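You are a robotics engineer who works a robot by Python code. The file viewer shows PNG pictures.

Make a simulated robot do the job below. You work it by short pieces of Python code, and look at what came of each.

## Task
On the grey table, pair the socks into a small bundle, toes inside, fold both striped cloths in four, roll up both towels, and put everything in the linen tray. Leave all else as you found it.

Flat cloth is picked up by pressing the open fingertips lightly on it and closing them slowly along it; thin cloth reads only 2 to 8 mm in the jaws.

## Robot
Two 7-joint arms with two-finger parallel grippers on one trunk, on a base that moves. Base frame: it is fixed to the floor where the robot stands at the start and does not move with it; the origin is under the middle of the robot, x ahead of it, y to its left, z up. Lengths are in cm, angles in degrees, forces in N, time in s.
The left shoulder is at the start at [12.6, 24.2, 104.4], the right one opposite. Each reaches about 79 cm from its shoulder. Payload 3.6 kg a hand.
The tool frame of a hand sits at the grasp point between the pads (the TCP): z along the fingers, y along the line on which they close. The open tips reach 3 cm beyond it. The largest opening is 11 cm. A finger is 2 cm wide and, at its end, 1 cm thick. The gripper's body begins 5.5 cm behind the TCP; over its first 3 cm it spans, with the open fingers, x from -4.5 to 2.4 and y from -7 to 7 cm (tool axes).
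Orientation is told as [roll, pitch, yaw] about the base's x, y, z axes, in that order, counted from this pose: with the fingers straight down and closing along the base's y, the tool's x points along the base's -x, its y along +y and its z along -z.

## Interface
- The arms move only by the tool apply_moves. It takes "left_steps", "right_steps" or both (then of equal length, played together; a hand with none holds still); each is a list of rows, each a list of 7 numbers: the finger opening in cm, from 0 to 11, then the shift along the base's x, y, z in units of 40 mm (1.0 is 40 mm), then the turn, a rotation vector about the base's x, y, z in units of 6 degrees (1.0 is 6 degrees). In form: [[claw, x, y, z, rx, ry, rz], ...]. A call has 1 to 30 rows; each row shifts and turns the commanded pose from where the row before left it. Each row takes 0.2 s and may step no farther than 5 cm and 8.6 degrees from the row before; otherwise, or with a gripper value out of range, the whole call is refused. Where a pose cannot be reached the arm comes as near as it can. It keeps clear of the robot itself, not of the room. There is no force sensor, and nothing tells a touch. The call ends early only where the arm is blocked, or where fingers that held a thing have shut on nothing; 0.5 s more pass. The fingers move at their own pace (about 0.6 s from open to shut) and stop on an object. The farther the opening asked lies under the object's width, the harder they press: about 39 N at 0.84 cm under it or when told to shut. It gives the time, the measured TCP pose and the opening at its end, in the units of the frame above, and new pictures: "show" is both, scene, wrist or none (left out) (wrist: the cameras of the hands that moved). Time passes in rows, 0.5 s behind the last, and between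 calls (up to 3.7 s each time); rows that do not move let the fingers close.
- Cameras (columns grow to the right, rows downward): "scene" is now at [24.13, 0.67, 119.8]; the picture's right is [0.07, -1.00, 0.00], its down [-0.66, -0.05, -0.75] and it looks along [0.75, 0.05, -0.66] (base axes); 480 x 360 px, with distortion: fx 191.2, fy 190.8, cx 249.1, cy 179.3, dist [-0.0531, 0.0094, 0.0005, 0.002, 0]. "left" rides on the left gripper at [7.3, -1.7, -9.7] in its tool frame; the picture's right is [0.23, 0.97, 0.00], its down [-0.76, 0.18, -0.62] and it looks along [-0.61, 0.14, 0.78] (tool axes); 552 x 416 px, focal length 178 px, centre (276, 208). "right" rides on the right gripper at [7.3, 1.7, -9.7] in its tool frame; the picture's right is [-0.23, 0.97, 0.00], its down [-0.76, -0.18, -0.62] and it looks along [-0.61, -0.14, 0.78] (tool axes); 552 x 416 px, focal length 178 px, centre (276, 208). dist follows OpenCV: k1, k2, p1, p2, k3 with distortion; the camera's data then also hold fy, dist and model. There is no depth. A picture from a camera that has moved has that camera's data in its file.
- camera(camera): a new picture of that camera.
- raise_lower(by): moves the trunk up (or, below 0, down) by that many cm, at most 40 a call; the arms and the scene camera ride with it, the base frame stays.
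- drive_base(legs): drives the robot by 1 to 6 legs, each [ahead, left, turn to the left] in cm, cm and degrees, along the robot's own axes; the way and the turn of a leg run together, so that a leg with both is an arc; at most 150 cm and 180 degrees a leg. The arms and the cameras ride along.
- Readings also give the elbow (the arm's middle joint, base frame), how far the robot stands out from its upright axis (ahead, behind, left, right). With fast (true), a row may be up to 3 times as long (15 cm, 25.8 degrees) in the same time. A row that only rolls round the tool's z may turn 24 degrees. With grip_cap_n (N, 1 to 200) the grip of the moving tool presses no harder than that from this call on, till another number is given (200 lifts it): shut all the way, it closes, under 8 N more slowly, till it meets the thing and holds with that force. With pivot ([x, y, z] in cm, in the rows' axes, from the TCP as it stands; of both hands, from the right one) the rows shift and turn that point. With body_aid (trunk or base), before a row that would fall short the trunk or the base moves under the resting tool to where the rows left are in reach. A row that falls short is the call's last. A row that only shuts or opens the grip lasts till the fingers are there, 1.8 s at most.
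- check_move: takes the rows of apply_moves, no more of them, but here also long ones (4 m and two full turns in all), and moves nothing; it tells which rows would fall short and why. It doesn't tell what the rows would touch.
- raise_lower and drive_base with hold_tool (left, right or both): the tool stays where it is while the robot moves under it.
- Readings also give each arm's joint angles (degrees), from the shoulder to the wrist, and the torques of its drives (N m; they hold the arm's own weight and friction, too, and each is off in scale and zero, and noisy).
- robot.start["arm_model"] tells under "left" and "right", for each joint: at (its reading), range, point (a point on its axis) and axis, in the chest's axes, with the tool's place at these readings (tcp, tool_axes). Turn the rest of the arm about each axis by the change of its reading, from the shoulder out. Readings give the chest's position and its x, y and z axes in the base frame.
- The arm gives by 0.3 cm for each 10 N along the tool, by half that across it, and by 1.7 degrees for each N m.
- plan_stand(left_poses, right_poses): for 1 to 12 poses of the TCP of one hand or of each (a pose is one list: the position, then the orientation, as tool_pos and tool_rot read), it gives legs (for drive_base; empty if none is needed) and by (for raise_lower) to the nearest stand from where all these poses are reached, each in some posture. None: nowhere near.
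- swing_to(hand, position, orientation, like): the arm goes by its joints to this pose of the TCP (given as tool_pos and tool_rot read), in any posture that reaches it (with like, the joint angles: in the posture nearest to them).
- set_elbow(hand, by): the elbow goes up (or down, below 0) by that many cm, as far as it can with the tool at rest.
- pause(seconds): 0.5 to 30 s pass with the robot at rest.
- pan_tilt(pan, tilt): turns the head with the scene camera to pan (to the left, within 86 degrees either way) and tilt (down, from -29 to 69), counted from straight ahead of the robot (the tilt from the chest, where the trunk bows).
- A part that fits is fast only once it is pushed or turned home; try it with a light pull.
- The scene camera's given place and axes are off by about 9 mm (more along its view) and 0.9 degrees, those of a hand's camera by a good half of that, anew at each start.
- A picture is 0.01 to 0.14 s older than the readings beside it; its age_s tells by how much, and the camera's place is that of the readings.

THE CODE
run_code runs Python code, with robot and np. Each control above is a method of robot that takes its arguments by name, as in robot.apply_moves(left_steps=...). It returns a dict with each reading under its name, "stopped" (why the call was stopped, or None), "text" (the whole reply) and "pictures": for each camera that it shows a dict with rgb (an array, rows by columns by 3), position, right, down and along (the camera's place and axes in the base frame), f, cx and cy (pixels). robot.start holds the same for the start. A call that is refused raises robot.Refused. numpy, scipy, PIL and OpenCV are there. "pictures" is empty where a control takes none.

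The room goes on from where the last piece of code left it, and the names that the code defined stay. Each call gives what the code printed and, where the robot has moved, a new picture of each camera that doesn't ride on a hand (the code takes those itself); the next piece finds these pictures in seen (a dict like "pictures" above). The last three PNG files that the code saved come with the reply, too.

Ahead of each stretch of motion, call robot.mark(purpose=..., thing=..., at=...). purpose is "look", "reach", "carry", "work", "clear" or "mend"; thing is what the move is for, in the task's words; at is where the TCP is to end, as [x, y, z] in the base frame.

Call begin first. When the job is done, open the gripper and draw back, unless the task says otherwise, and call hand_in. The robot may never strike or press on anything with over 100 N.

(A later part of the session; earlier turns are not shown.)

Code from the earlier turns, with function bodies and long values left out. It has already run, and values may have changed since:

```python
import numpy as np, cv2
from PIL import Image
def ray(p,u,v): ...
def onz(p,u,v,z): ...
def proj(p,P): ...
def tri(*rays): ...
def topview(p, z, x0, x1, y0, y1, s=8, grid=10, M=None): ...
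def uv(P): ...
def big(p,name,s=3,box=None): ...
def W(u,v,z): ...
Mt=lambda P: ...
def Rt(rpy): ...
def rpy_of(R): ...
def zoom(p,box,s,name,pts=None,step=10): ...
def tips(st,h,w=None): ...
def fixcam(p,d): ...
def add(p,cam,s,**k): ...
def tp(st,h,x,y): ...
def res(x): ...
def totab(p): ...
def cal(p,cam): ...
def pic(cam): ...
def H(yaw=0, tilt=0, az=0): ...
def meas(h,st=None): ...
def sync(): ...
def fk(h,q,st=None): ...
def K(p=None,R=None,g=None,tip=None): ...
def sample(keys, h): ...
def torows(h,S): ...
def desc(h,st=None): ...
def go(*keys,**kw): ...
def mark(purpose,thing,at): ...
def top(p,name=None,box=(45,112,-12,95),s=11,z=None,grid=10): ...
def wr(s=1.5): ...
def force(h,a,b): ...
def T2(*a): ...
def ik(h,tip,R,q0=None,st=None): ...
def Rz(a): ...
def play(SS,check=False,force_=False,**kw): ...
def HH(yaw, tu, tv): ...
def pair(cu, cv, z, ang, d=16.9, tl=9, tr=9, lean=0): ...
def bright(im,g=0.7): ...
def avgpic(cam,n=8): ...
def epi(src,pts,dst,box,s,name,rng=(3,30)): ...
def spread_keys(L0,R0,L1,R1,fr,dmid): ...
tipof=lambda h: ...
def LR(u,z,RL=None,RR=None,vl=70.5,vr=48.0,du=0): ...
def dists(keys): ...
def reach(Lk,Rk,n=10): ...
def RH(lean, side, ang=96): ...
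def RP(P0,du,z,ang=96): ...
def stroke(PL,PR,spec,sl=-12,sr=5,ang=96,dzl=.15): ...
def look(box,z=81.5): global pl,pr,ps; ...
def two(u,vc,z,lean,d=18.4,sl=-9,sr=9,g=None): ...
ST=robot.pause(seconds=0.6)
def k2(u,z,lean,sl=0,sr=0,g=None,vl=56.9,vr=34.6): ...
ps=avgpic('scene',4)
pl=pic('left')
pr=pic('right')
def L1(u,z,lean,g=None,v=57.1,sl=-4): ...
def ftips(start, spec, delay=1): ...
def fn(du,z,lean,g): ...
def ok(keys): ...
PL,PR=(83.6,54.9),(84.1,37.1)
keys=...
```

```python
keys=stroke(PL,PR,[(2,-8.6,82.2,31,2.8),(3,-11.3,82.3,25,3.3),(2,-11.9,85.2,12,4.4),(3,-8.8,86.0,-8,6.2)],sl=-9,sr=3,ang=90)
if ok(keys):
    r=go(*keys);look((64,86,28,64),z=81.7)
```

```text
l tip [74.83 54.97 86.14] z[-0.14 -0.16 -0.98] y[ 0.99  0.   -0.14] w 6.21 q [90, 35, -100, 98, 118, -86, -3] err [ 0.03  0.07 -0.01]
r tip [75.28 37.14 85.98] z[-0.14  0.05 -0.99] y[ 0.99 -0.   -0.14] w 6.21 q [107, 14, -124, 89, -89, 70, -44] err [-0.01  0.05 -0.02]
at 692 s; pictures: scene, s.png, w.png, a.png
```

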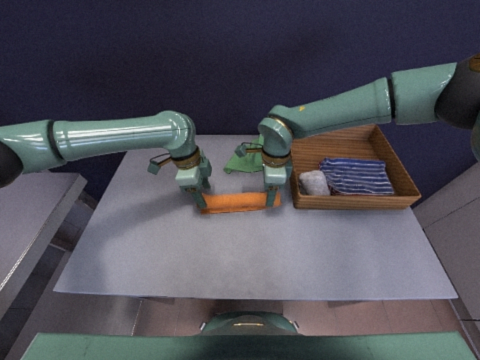

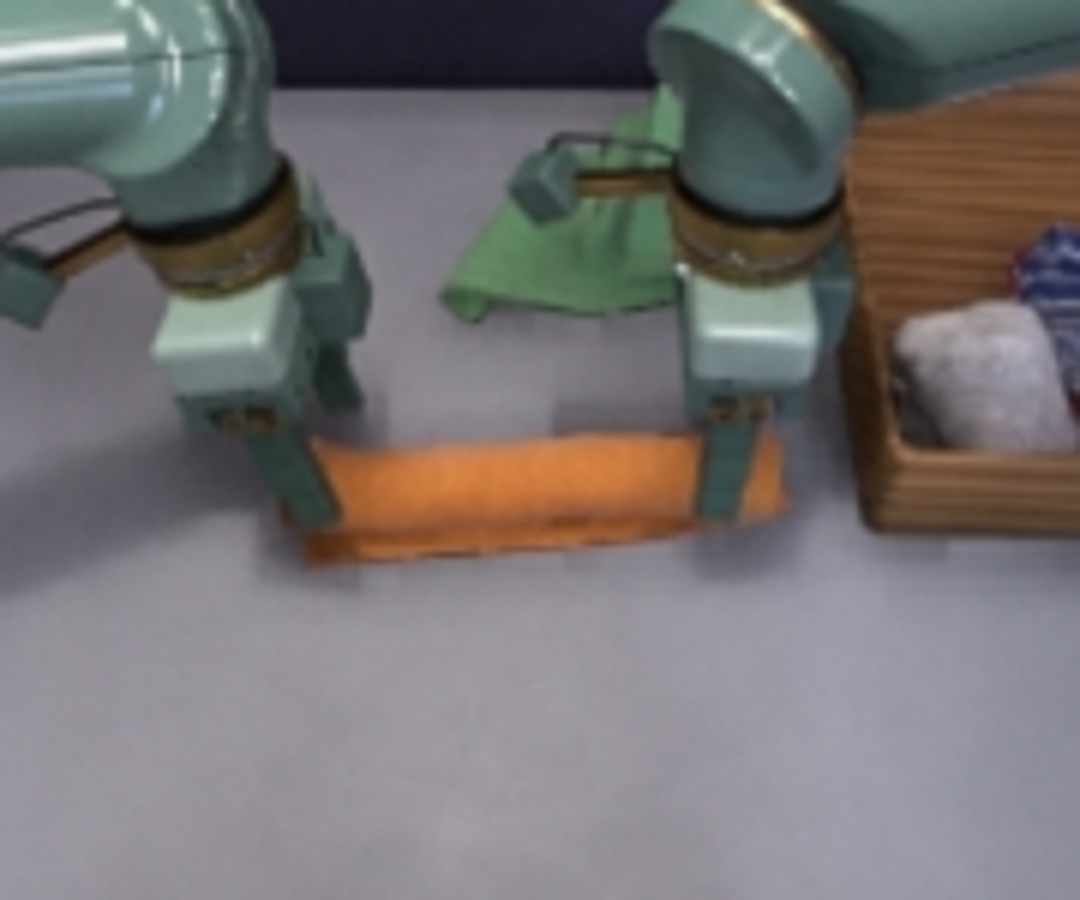

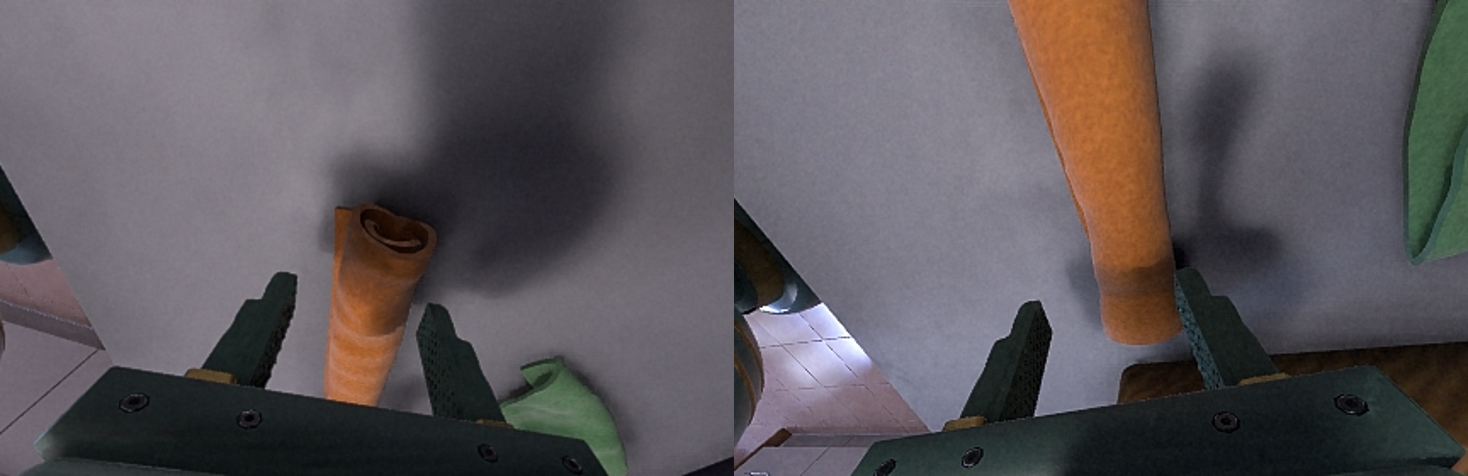

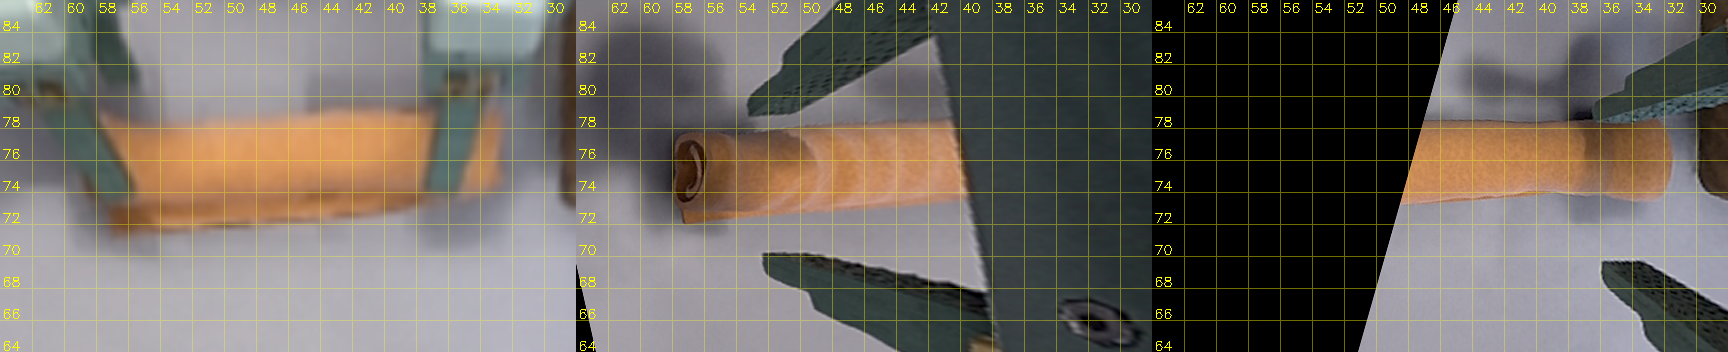

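```python
for u,ln in ((102.5,36),(102.5,30),(103,38),(102.5,26),(96,25),(96,15)):
    print(u,ln,reach(*two(u,41.7,82.9,ln,sl=-9,sr=3),n=14))
big(ps,'s.png',8,box=(275,115,430,220))
```

```text
102.5 36 ok
102.5 30 ok
103 38 ok
102.5 26 ok
96 25 ok
96 15 ok
at 692 s; pictures: scene, s.png
```

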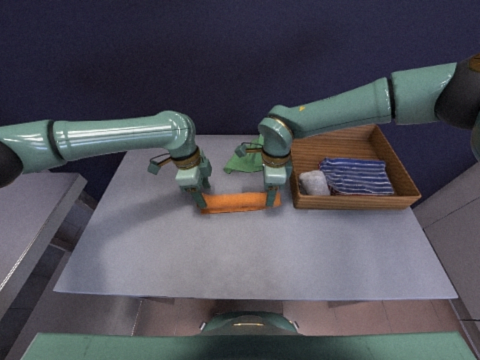

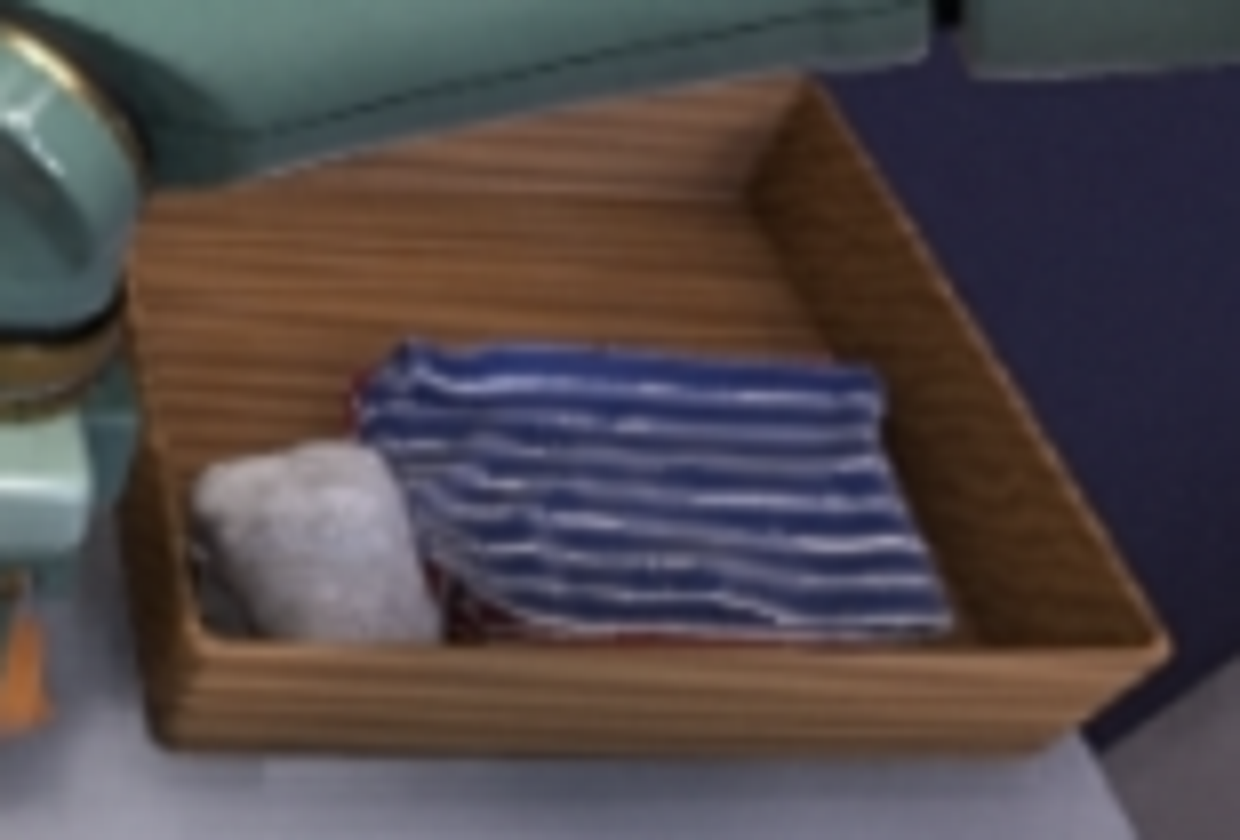

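```python
PL,PR=(77.85,54.5),(78.65,36.3)
for ln in (-32,-29,-26,-22):
    s_=np.sin(np.radians(-ln))
    keys=stroke(PL,PR,[(3,-1.0,85.0,ln+3,5.9),(2,-1.15,80.35+3.95*s_,ln,5.9),(5,-2.65,80.4+2.2*s_,ln,2.4),(3,-2.8,80.55+2.0*s_,ln,0)],sl=-9,sr=3,ang=92)
    if ok(keys): break
print(ln)
mark('reach','orange towel',(76.5,45.4,84.3))
r=go(*keys);wr(1.7)
```

```text
-32
l tip [75.06 54.5  81.78] z[-0.52 -0.18 -0.83] y[ 0.85  0.03 -0.53] w 1.74 q [83, 20, -100, 62, 147, -105, -14] err [0.02 0.11 0.01]
r tip [75.92 36.25 81.72] z[-0.53  0.03 -0.84] y[ 0.85  0.03 -0.53] w 2.06 q [92, 2, -124, 48, -80, 102, -87] err [0.08 0.05 0.1 ]
at 697 s; pictures: scene, w.png
```

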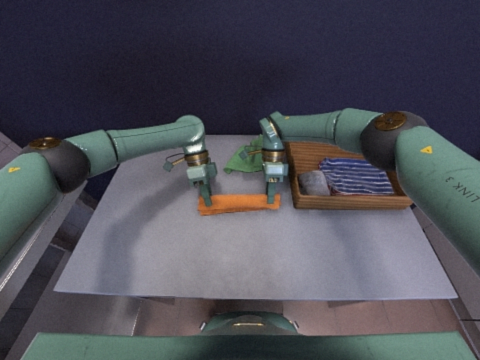

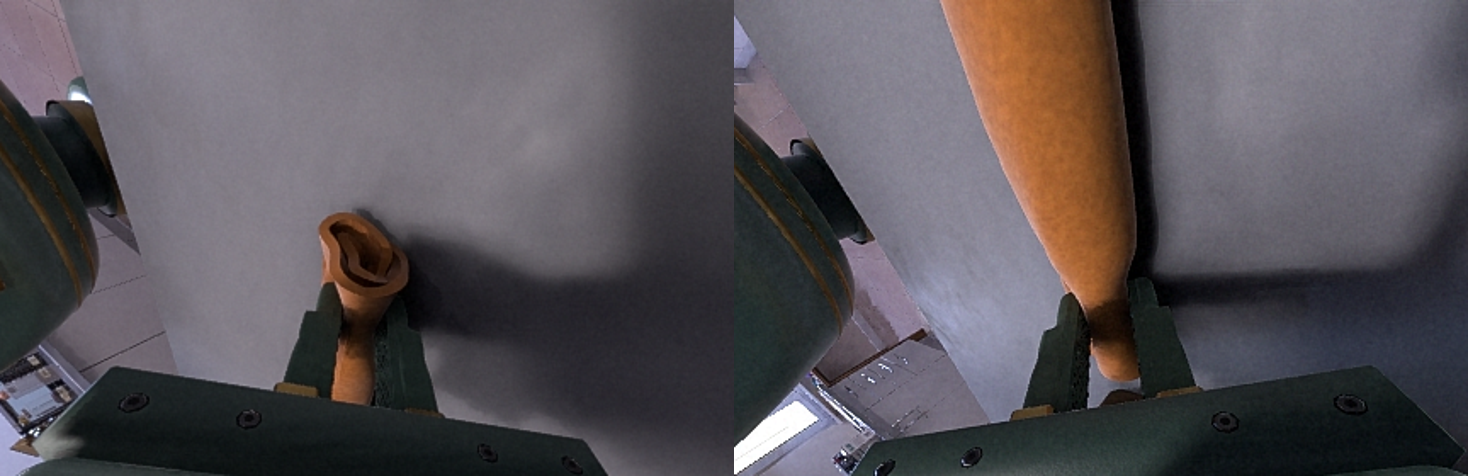

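```python
mark('carry','orange towel',(100.5,10.7,85.4))
T=lambda u,vc,z,lean,g=None:two(u,vc,z,lean,d=18.3,sl=-9,sr=3,g=g)
keys=[(3,*T(76.6,45.4,84.5,-16)),(3,*T(80,44.8,92,3)),(3,*T(87,41.7,98.5,17))]
if ok(keys):
    r=go(*keys)
    if not r and min(ST['left_gripper_width'],ST['right_gripper_width'])>1.0:
        ST=robot.drive_base(legs=[[0,-31,0]]);sync()
        print(ST['stopped'],desc('left'),desc('right'),sep='\n')
    look((74,110,-9,29),z=81.5)
```

```text
l tip [87.02 50.97 98.5 ] z[ 0.29 -0.15 -0.95] y[ 0.96 -0.    0.29] w 1.48 q [102, 27, -94, 91, 107, -85, -1] err [ 0.03  0.11 -0.09]
r tip [87.05 32.56 98.5 ] z[ 0.29  0.05 -0.96] y[ 0.96 -0.    0.29] w 1.77 q [120, 22, -120, 91, -103, 70, -43] err [0.05 0.01 0.01]
None
l tip [87.   20.26 98.55] z[ 0.29 -0.16 -0.95] y[0.96 0.   0.29] w 1.48 q [102, 27, -94, 91, 107, -85, -1]
r tip [87.07  1.89 98.46] z[ 0.29  0.05 -0.96] y[ 0.96 -0.    0.29] w 1.77 q [120, 22, -120, 91, -103, 70, -43]
at 701 s; pictures: scene, s.png, w.png, a.png
```

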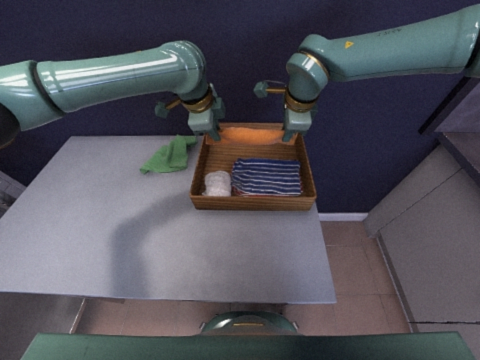

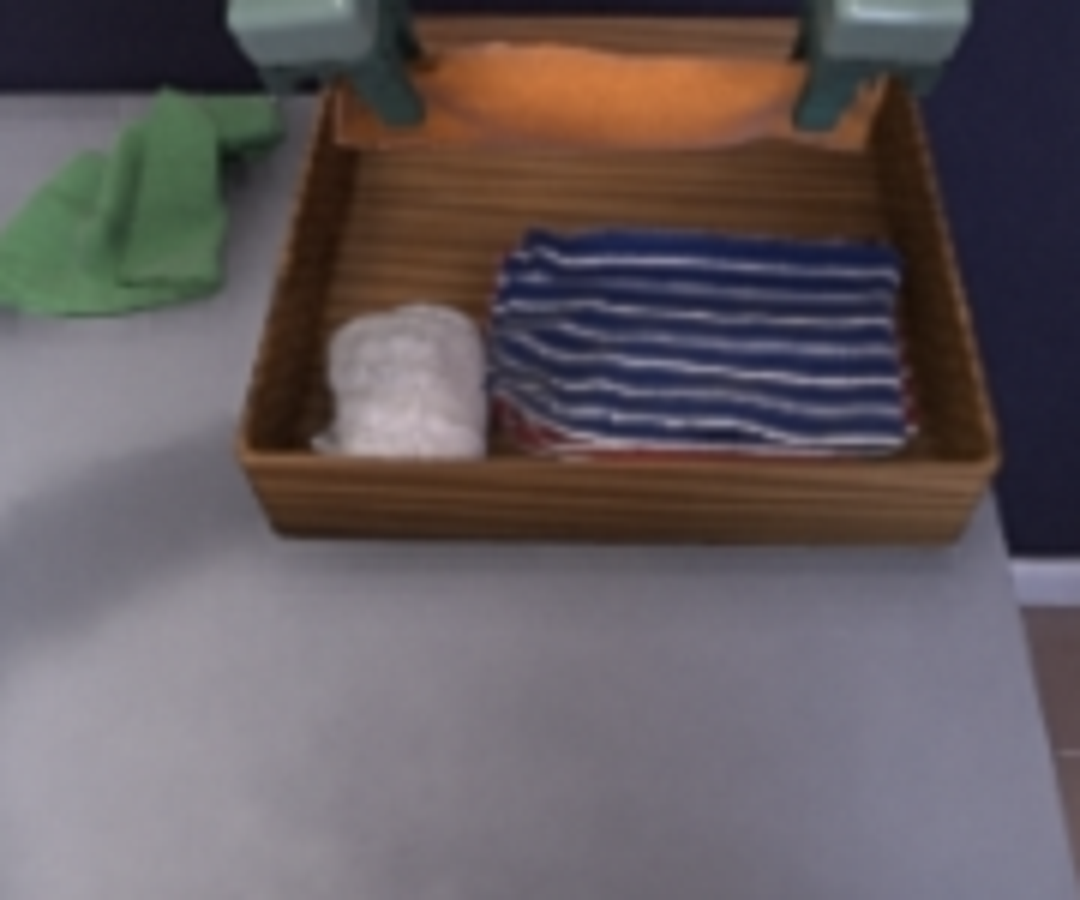

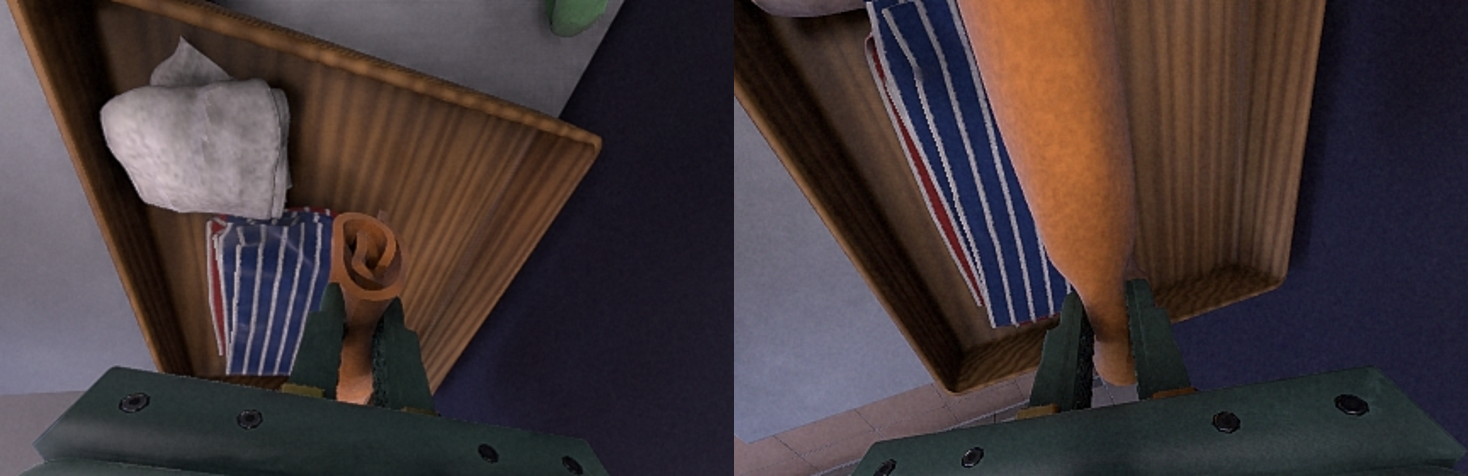

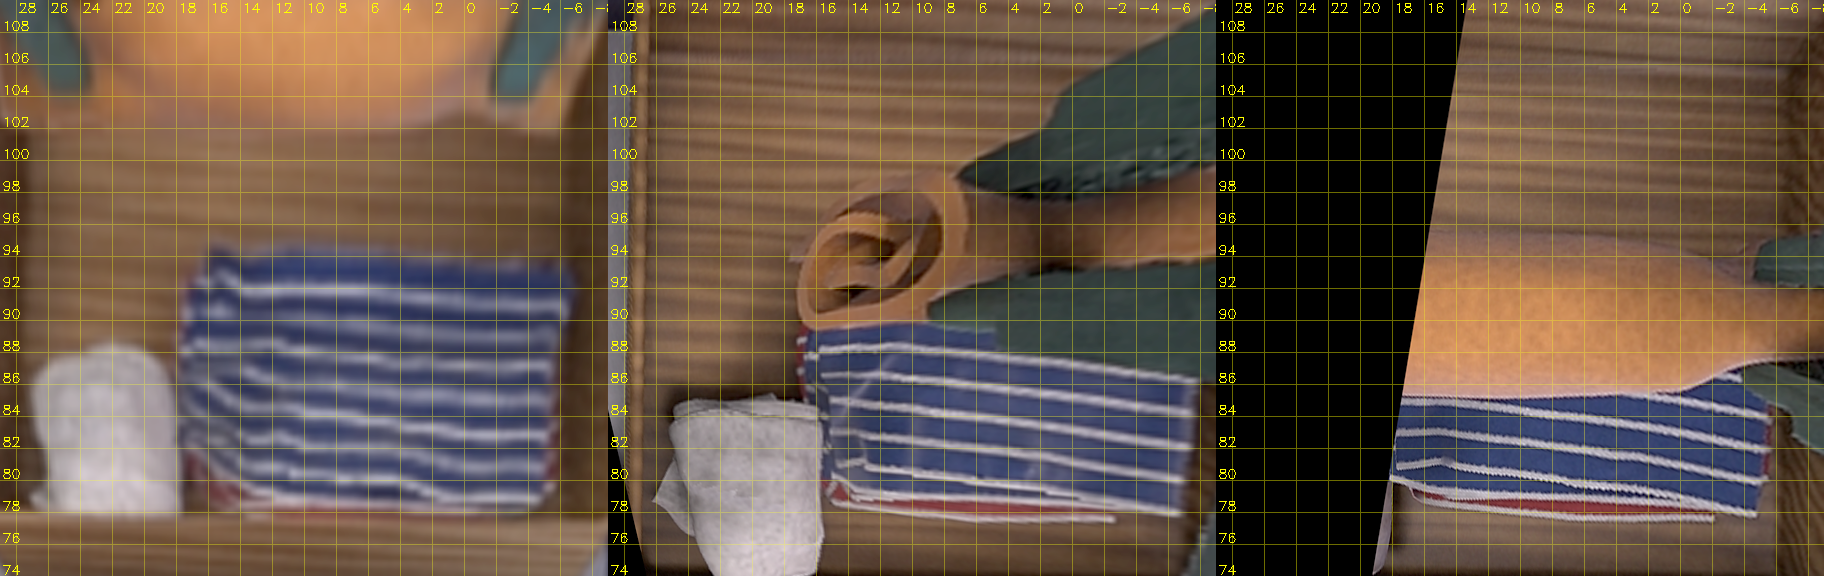

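```python
for p,pts in ((pl,[(60+592/1.7,142/1.7),(60+500/1.7,280/1.7)]),(pr,[(60+(1280-734)/1.7,280/1.7),(60+(1315-734)/1.7,50/1.7)])):
    print([onz(p,*q,88.2).round(1) for q in pts])
Image.fromarray(np.hstack([bright(top(p,None,(86,112,-11,32),s=16,z=88.2,grid=2)) for p in (pl,pr)])).save('a.png')
a=zoom(pl,(240,105,320,195),8,None);Image.fromarray(a).save('b.png')
```

```text
[array([106.1,  27.2,  88.2]), array([106. ,  14.9,  88.2])]
[array([105.8,  -6.8,  88.2]), array([106.7,   9.5,  88.2])]
at 701 s; pictures: a.png, b.png
```

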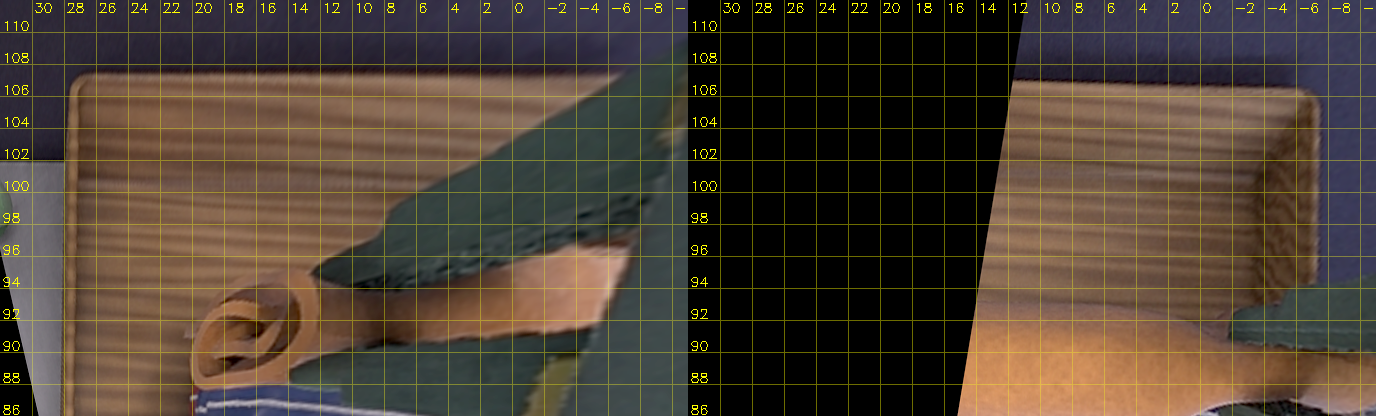

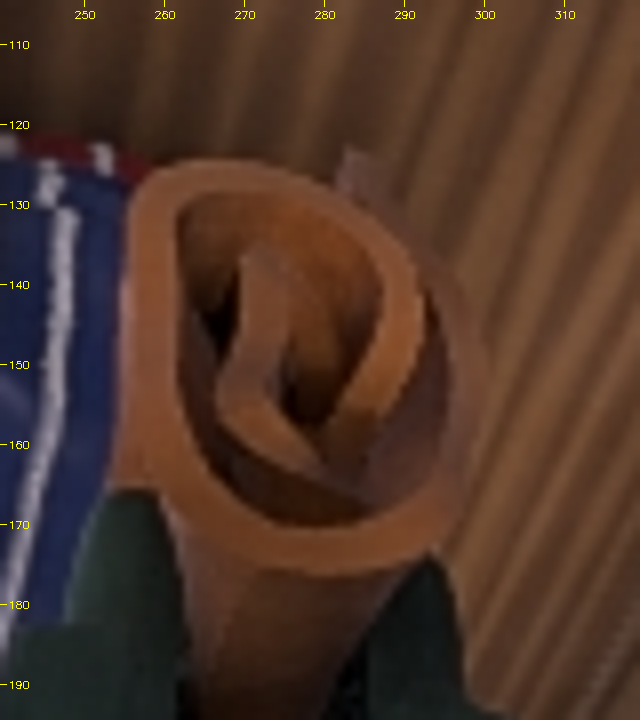

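```python
keys=[(3,*T(94.5,10.5,91,25)),(2,*T(97,10.5,86.2,29)),(2,*T(99.5,10.5,84.4,33)),(3,*T(102.2,10.5,83.2,38))]
if ok(keys):
    r=go(*keys);look((86,110,-9,29),z=82.5)
```

```text
l tip [102.14  19.5   83.38] z[ 0.61 -0.16 -0.78] y[ 0.79 -0.    0.62] w 1.45 q [81, 10, -94, 48, 68, -47, -26] err [-0.07 -0.16  0.08]
r tip [102.12   1.27  83.23] z[ 0.61  0.05 -0.79] y[ 0.79 -0.01  0.62] w 1.74 q [92, 8, -122, 51, -122, 40, -34] err [-0.08 -0.08  0.03]
at 706 s; pictures: scene, s.png, w.png, a.png
```

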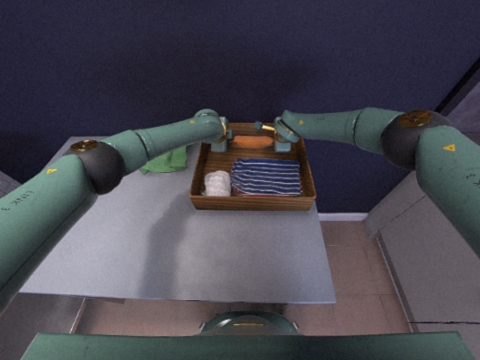

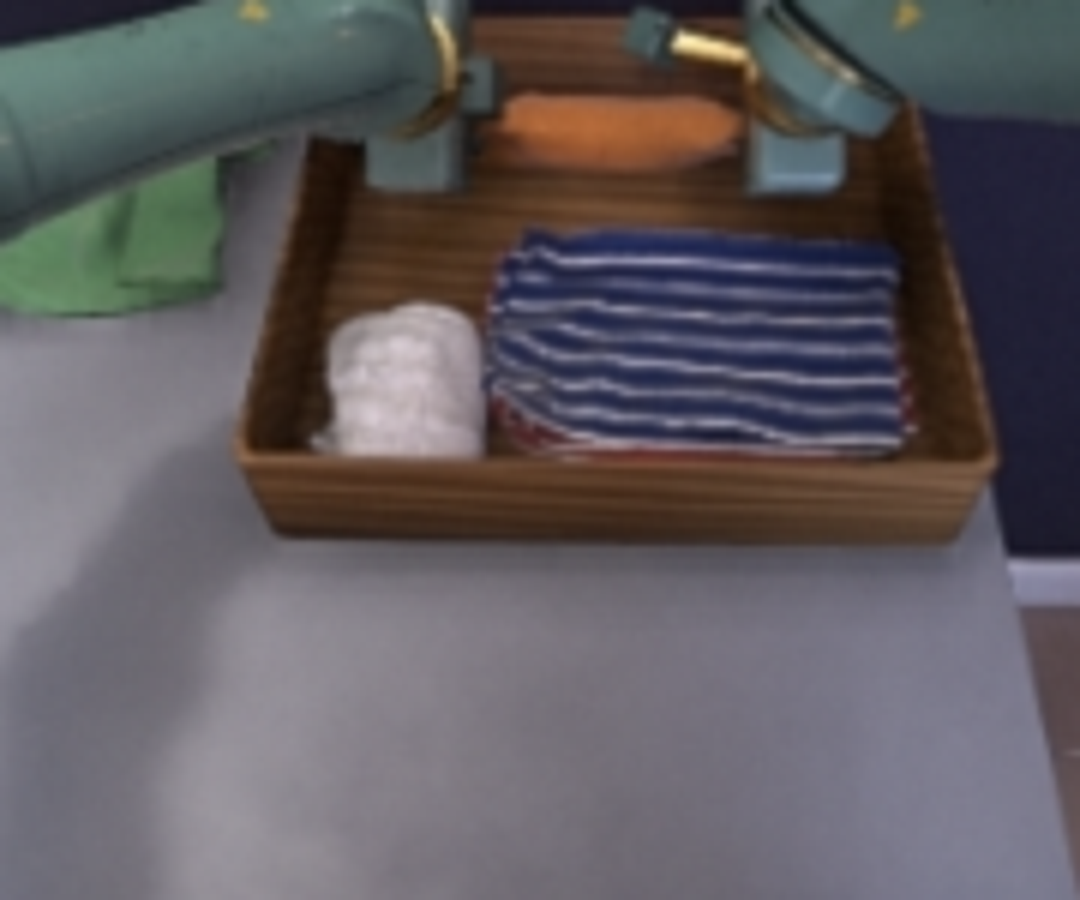

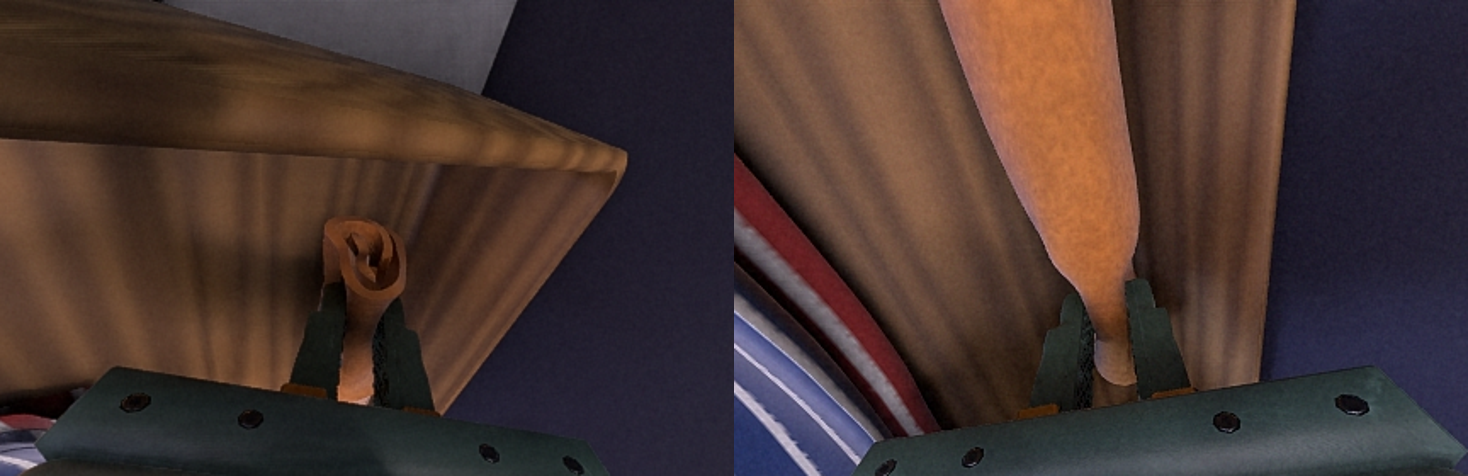

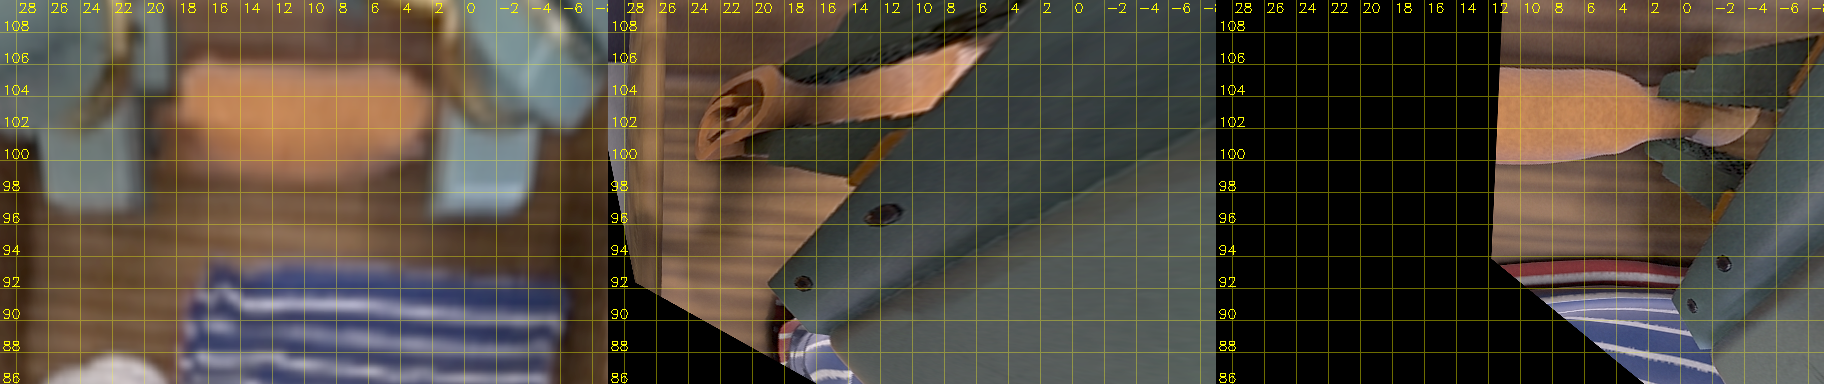

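```python
mark('clear','orange towel',(90,10.5,99))
keys=[(2,*T(102.5,10.5,83.05,41)),(3,*T(102.3,10.5,83.45,40,3.5)),(3,*T(99.2,10.5,87.4,36,3.9)),(3,*T(93,10.5,95,24,4.0))]
if ok(keys):
    r=go(*keys,grip_cap_n=200);look((86,110,-9,29),z=83)
```

```text
l tip [93.05 19.59 95.17] z[ 0.41 -0.15 -0.9 ] y[0.91 0.   0.41] w 3.94 q [96, 23, -94, 80, 94, -77, -9] err [ 0.04 -0.07  0.06]
r tip [92.94  1.29 94.98] z[ 0.4   0.05 -0.91] y[ 0.91 -0.    0.4 ] w 3.94 q [114, 19, -122, 81, -108, 61, -42] err [-0.06 -0.05 -0.02]
at 709 s; pictures: scene, s.png, w.png, a.png
```

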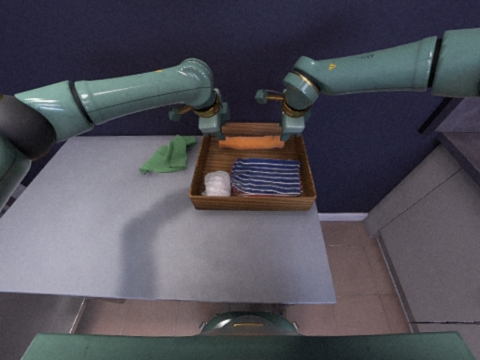

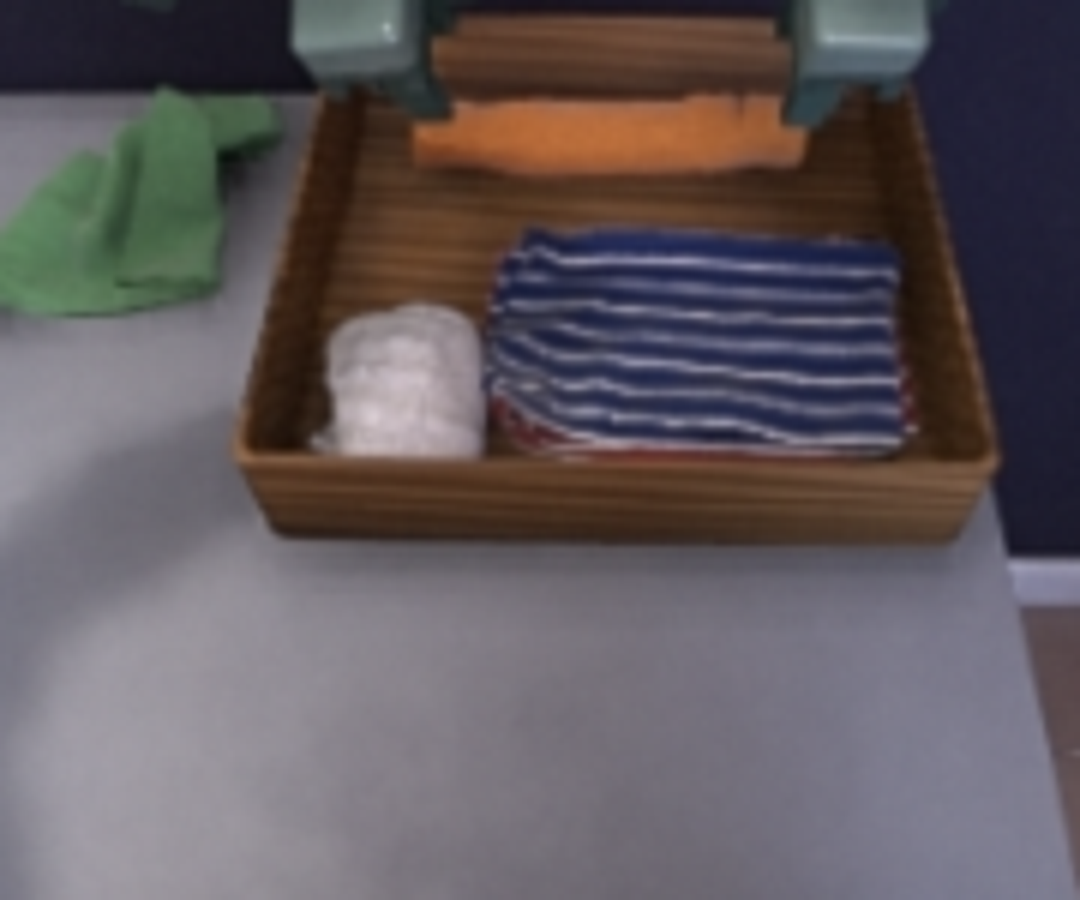

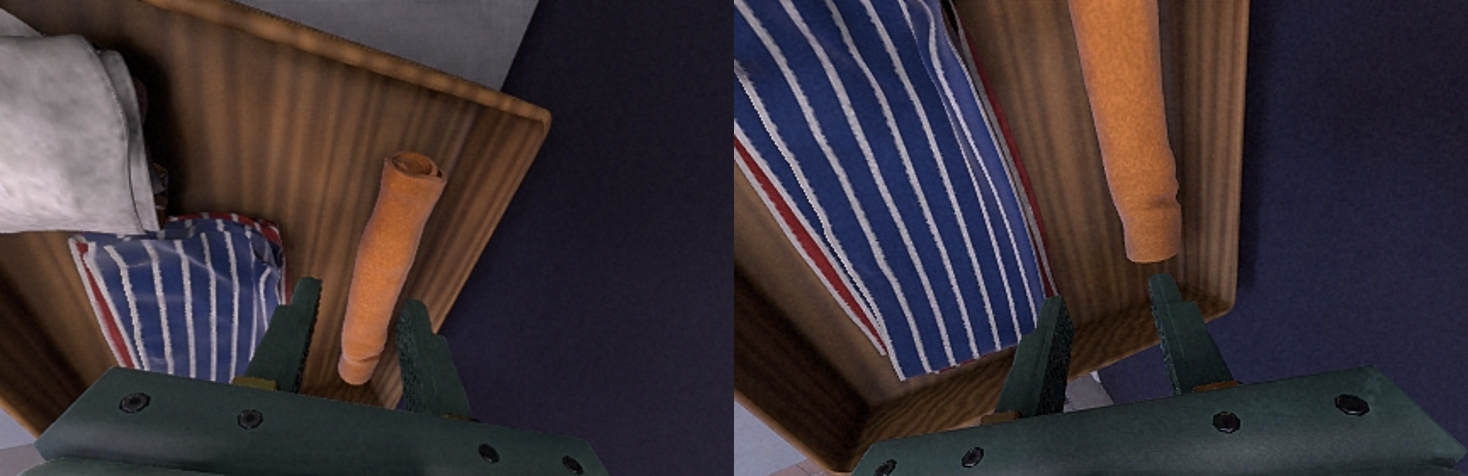

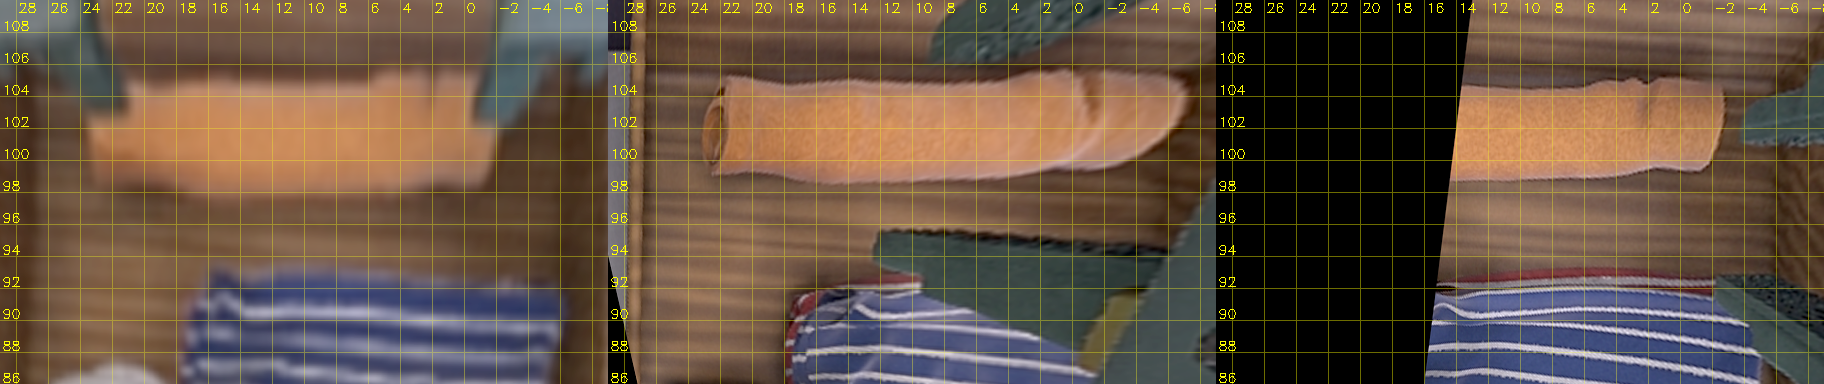

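```python
mark('reach','green towel',(92,44,98))
ST=robot.drive_base(legs=[[0,33,0]]);sync()
print(ST['stopped'],desc('left'),desc('right'),sep='\n')
look((82,110,26,58),z=81)
```

```text
None
l tip [92.89 53.01 95.15] z[ 0.41 -0.15 -0.9 ] y[0.91 0.   0.41] w 3.94 q [96, 23, -94, 80, 94, -77, -9]
r tip [92.83 34.7  94.99] z[ 0.4   0.05 -0.91] y[0.91 0.   0.4 ] w 3.94 q [114, 19, -122, 81, -108, 61, -42]
at 712 s; pictures: scene, s.png, w.png, a.png
```

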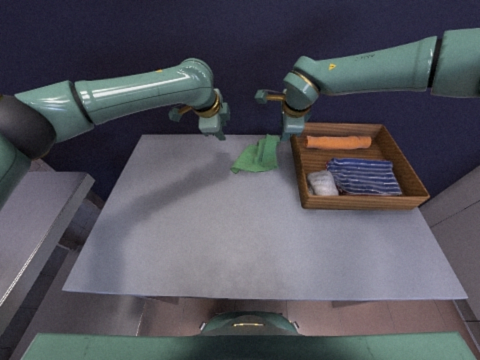

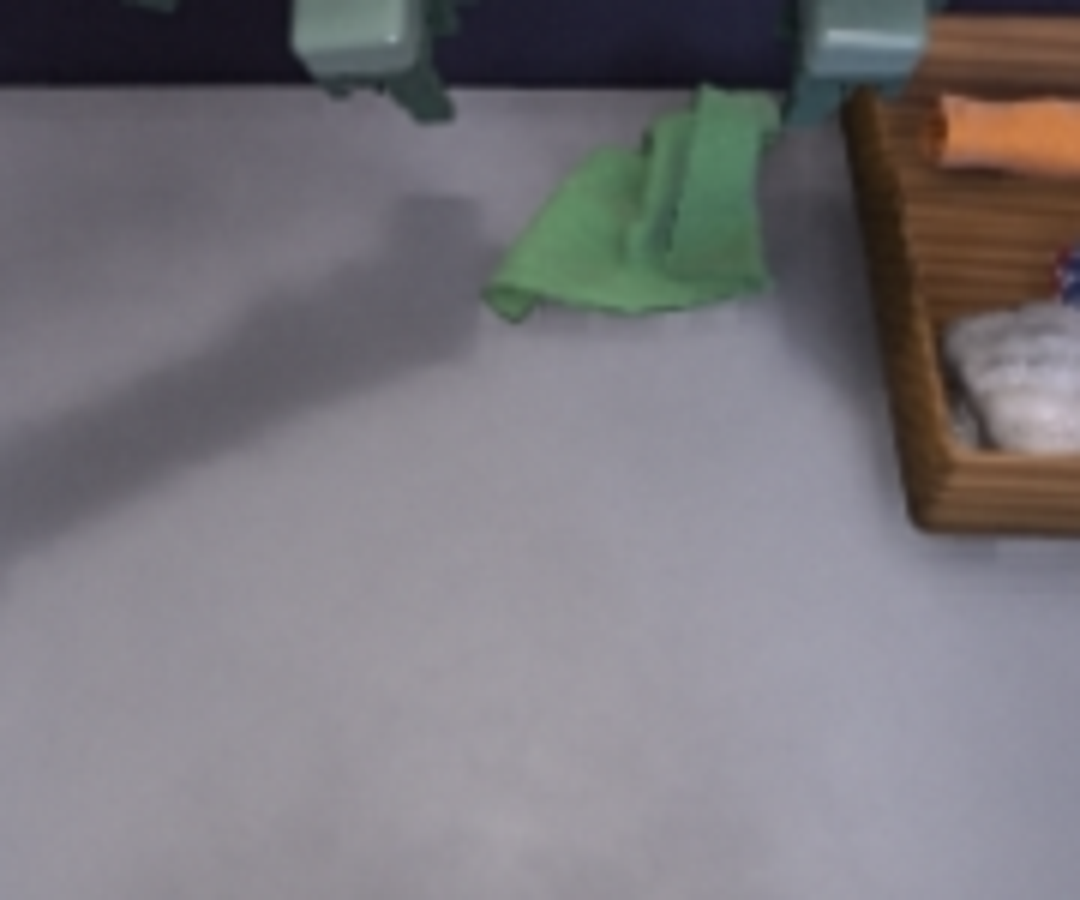

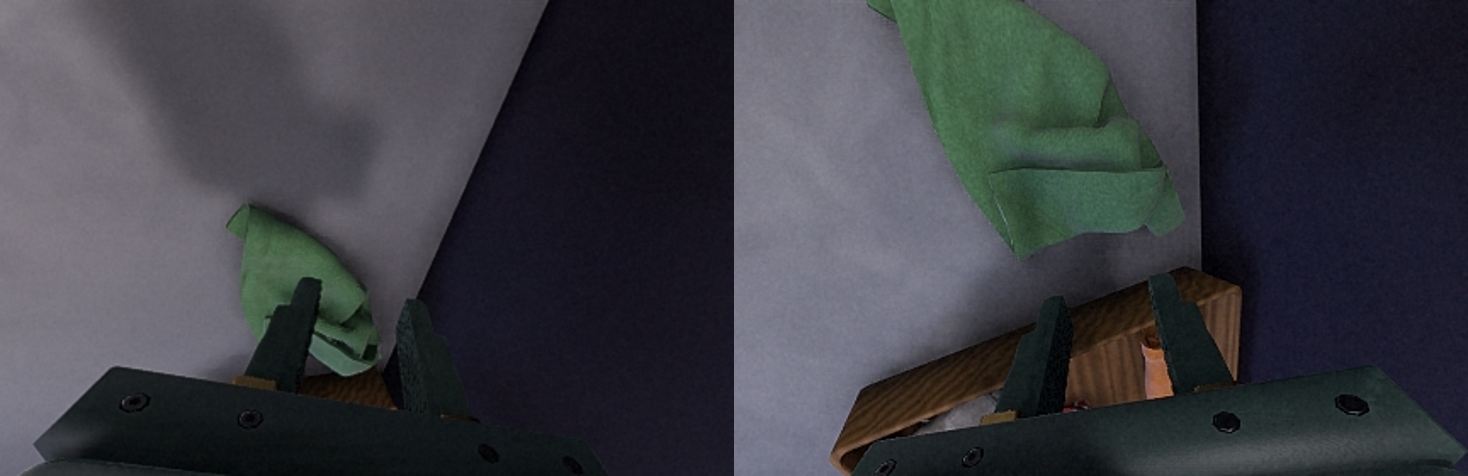

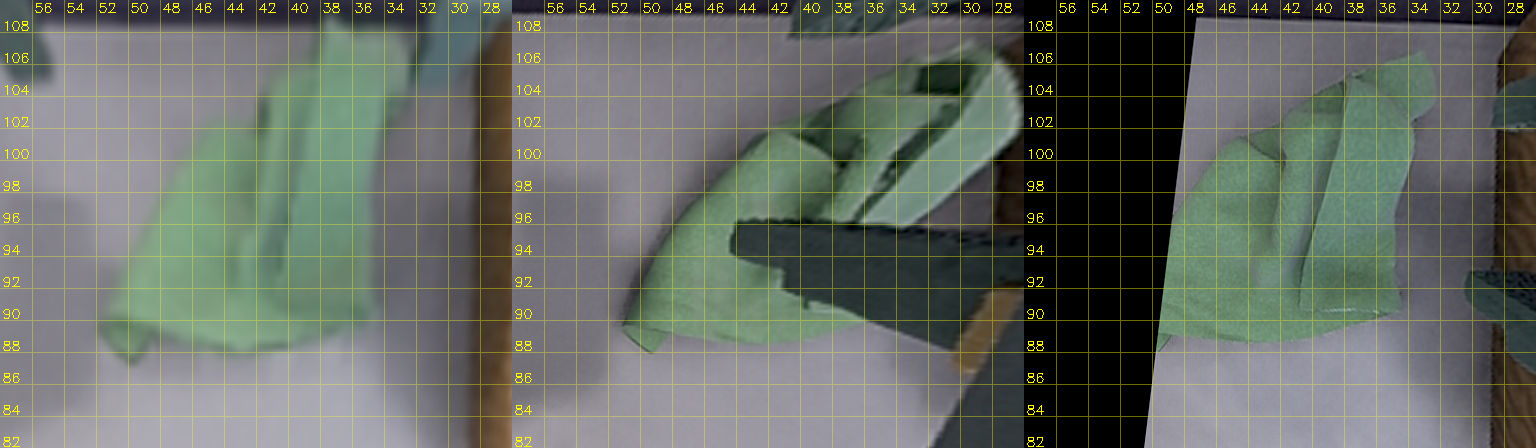

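```python
def br(im,k=1.5): return np.clip(im.astype(float)*k,0,255).astype(np.uint8)
Image.fromarray(br(zoom(pl,(180,105,300,230),8,None))).save('a.png')
Image.fromarray(br(zoom(pr,(125,0,340,165),6,None))).save('b.png')
Image.fromarray(br(zoom(ps,(222,128,290,182),16,None,step=5),1.2)).save('c.png')
```

```text
at 712 s; pictures: a.png, b.png, c.png
```

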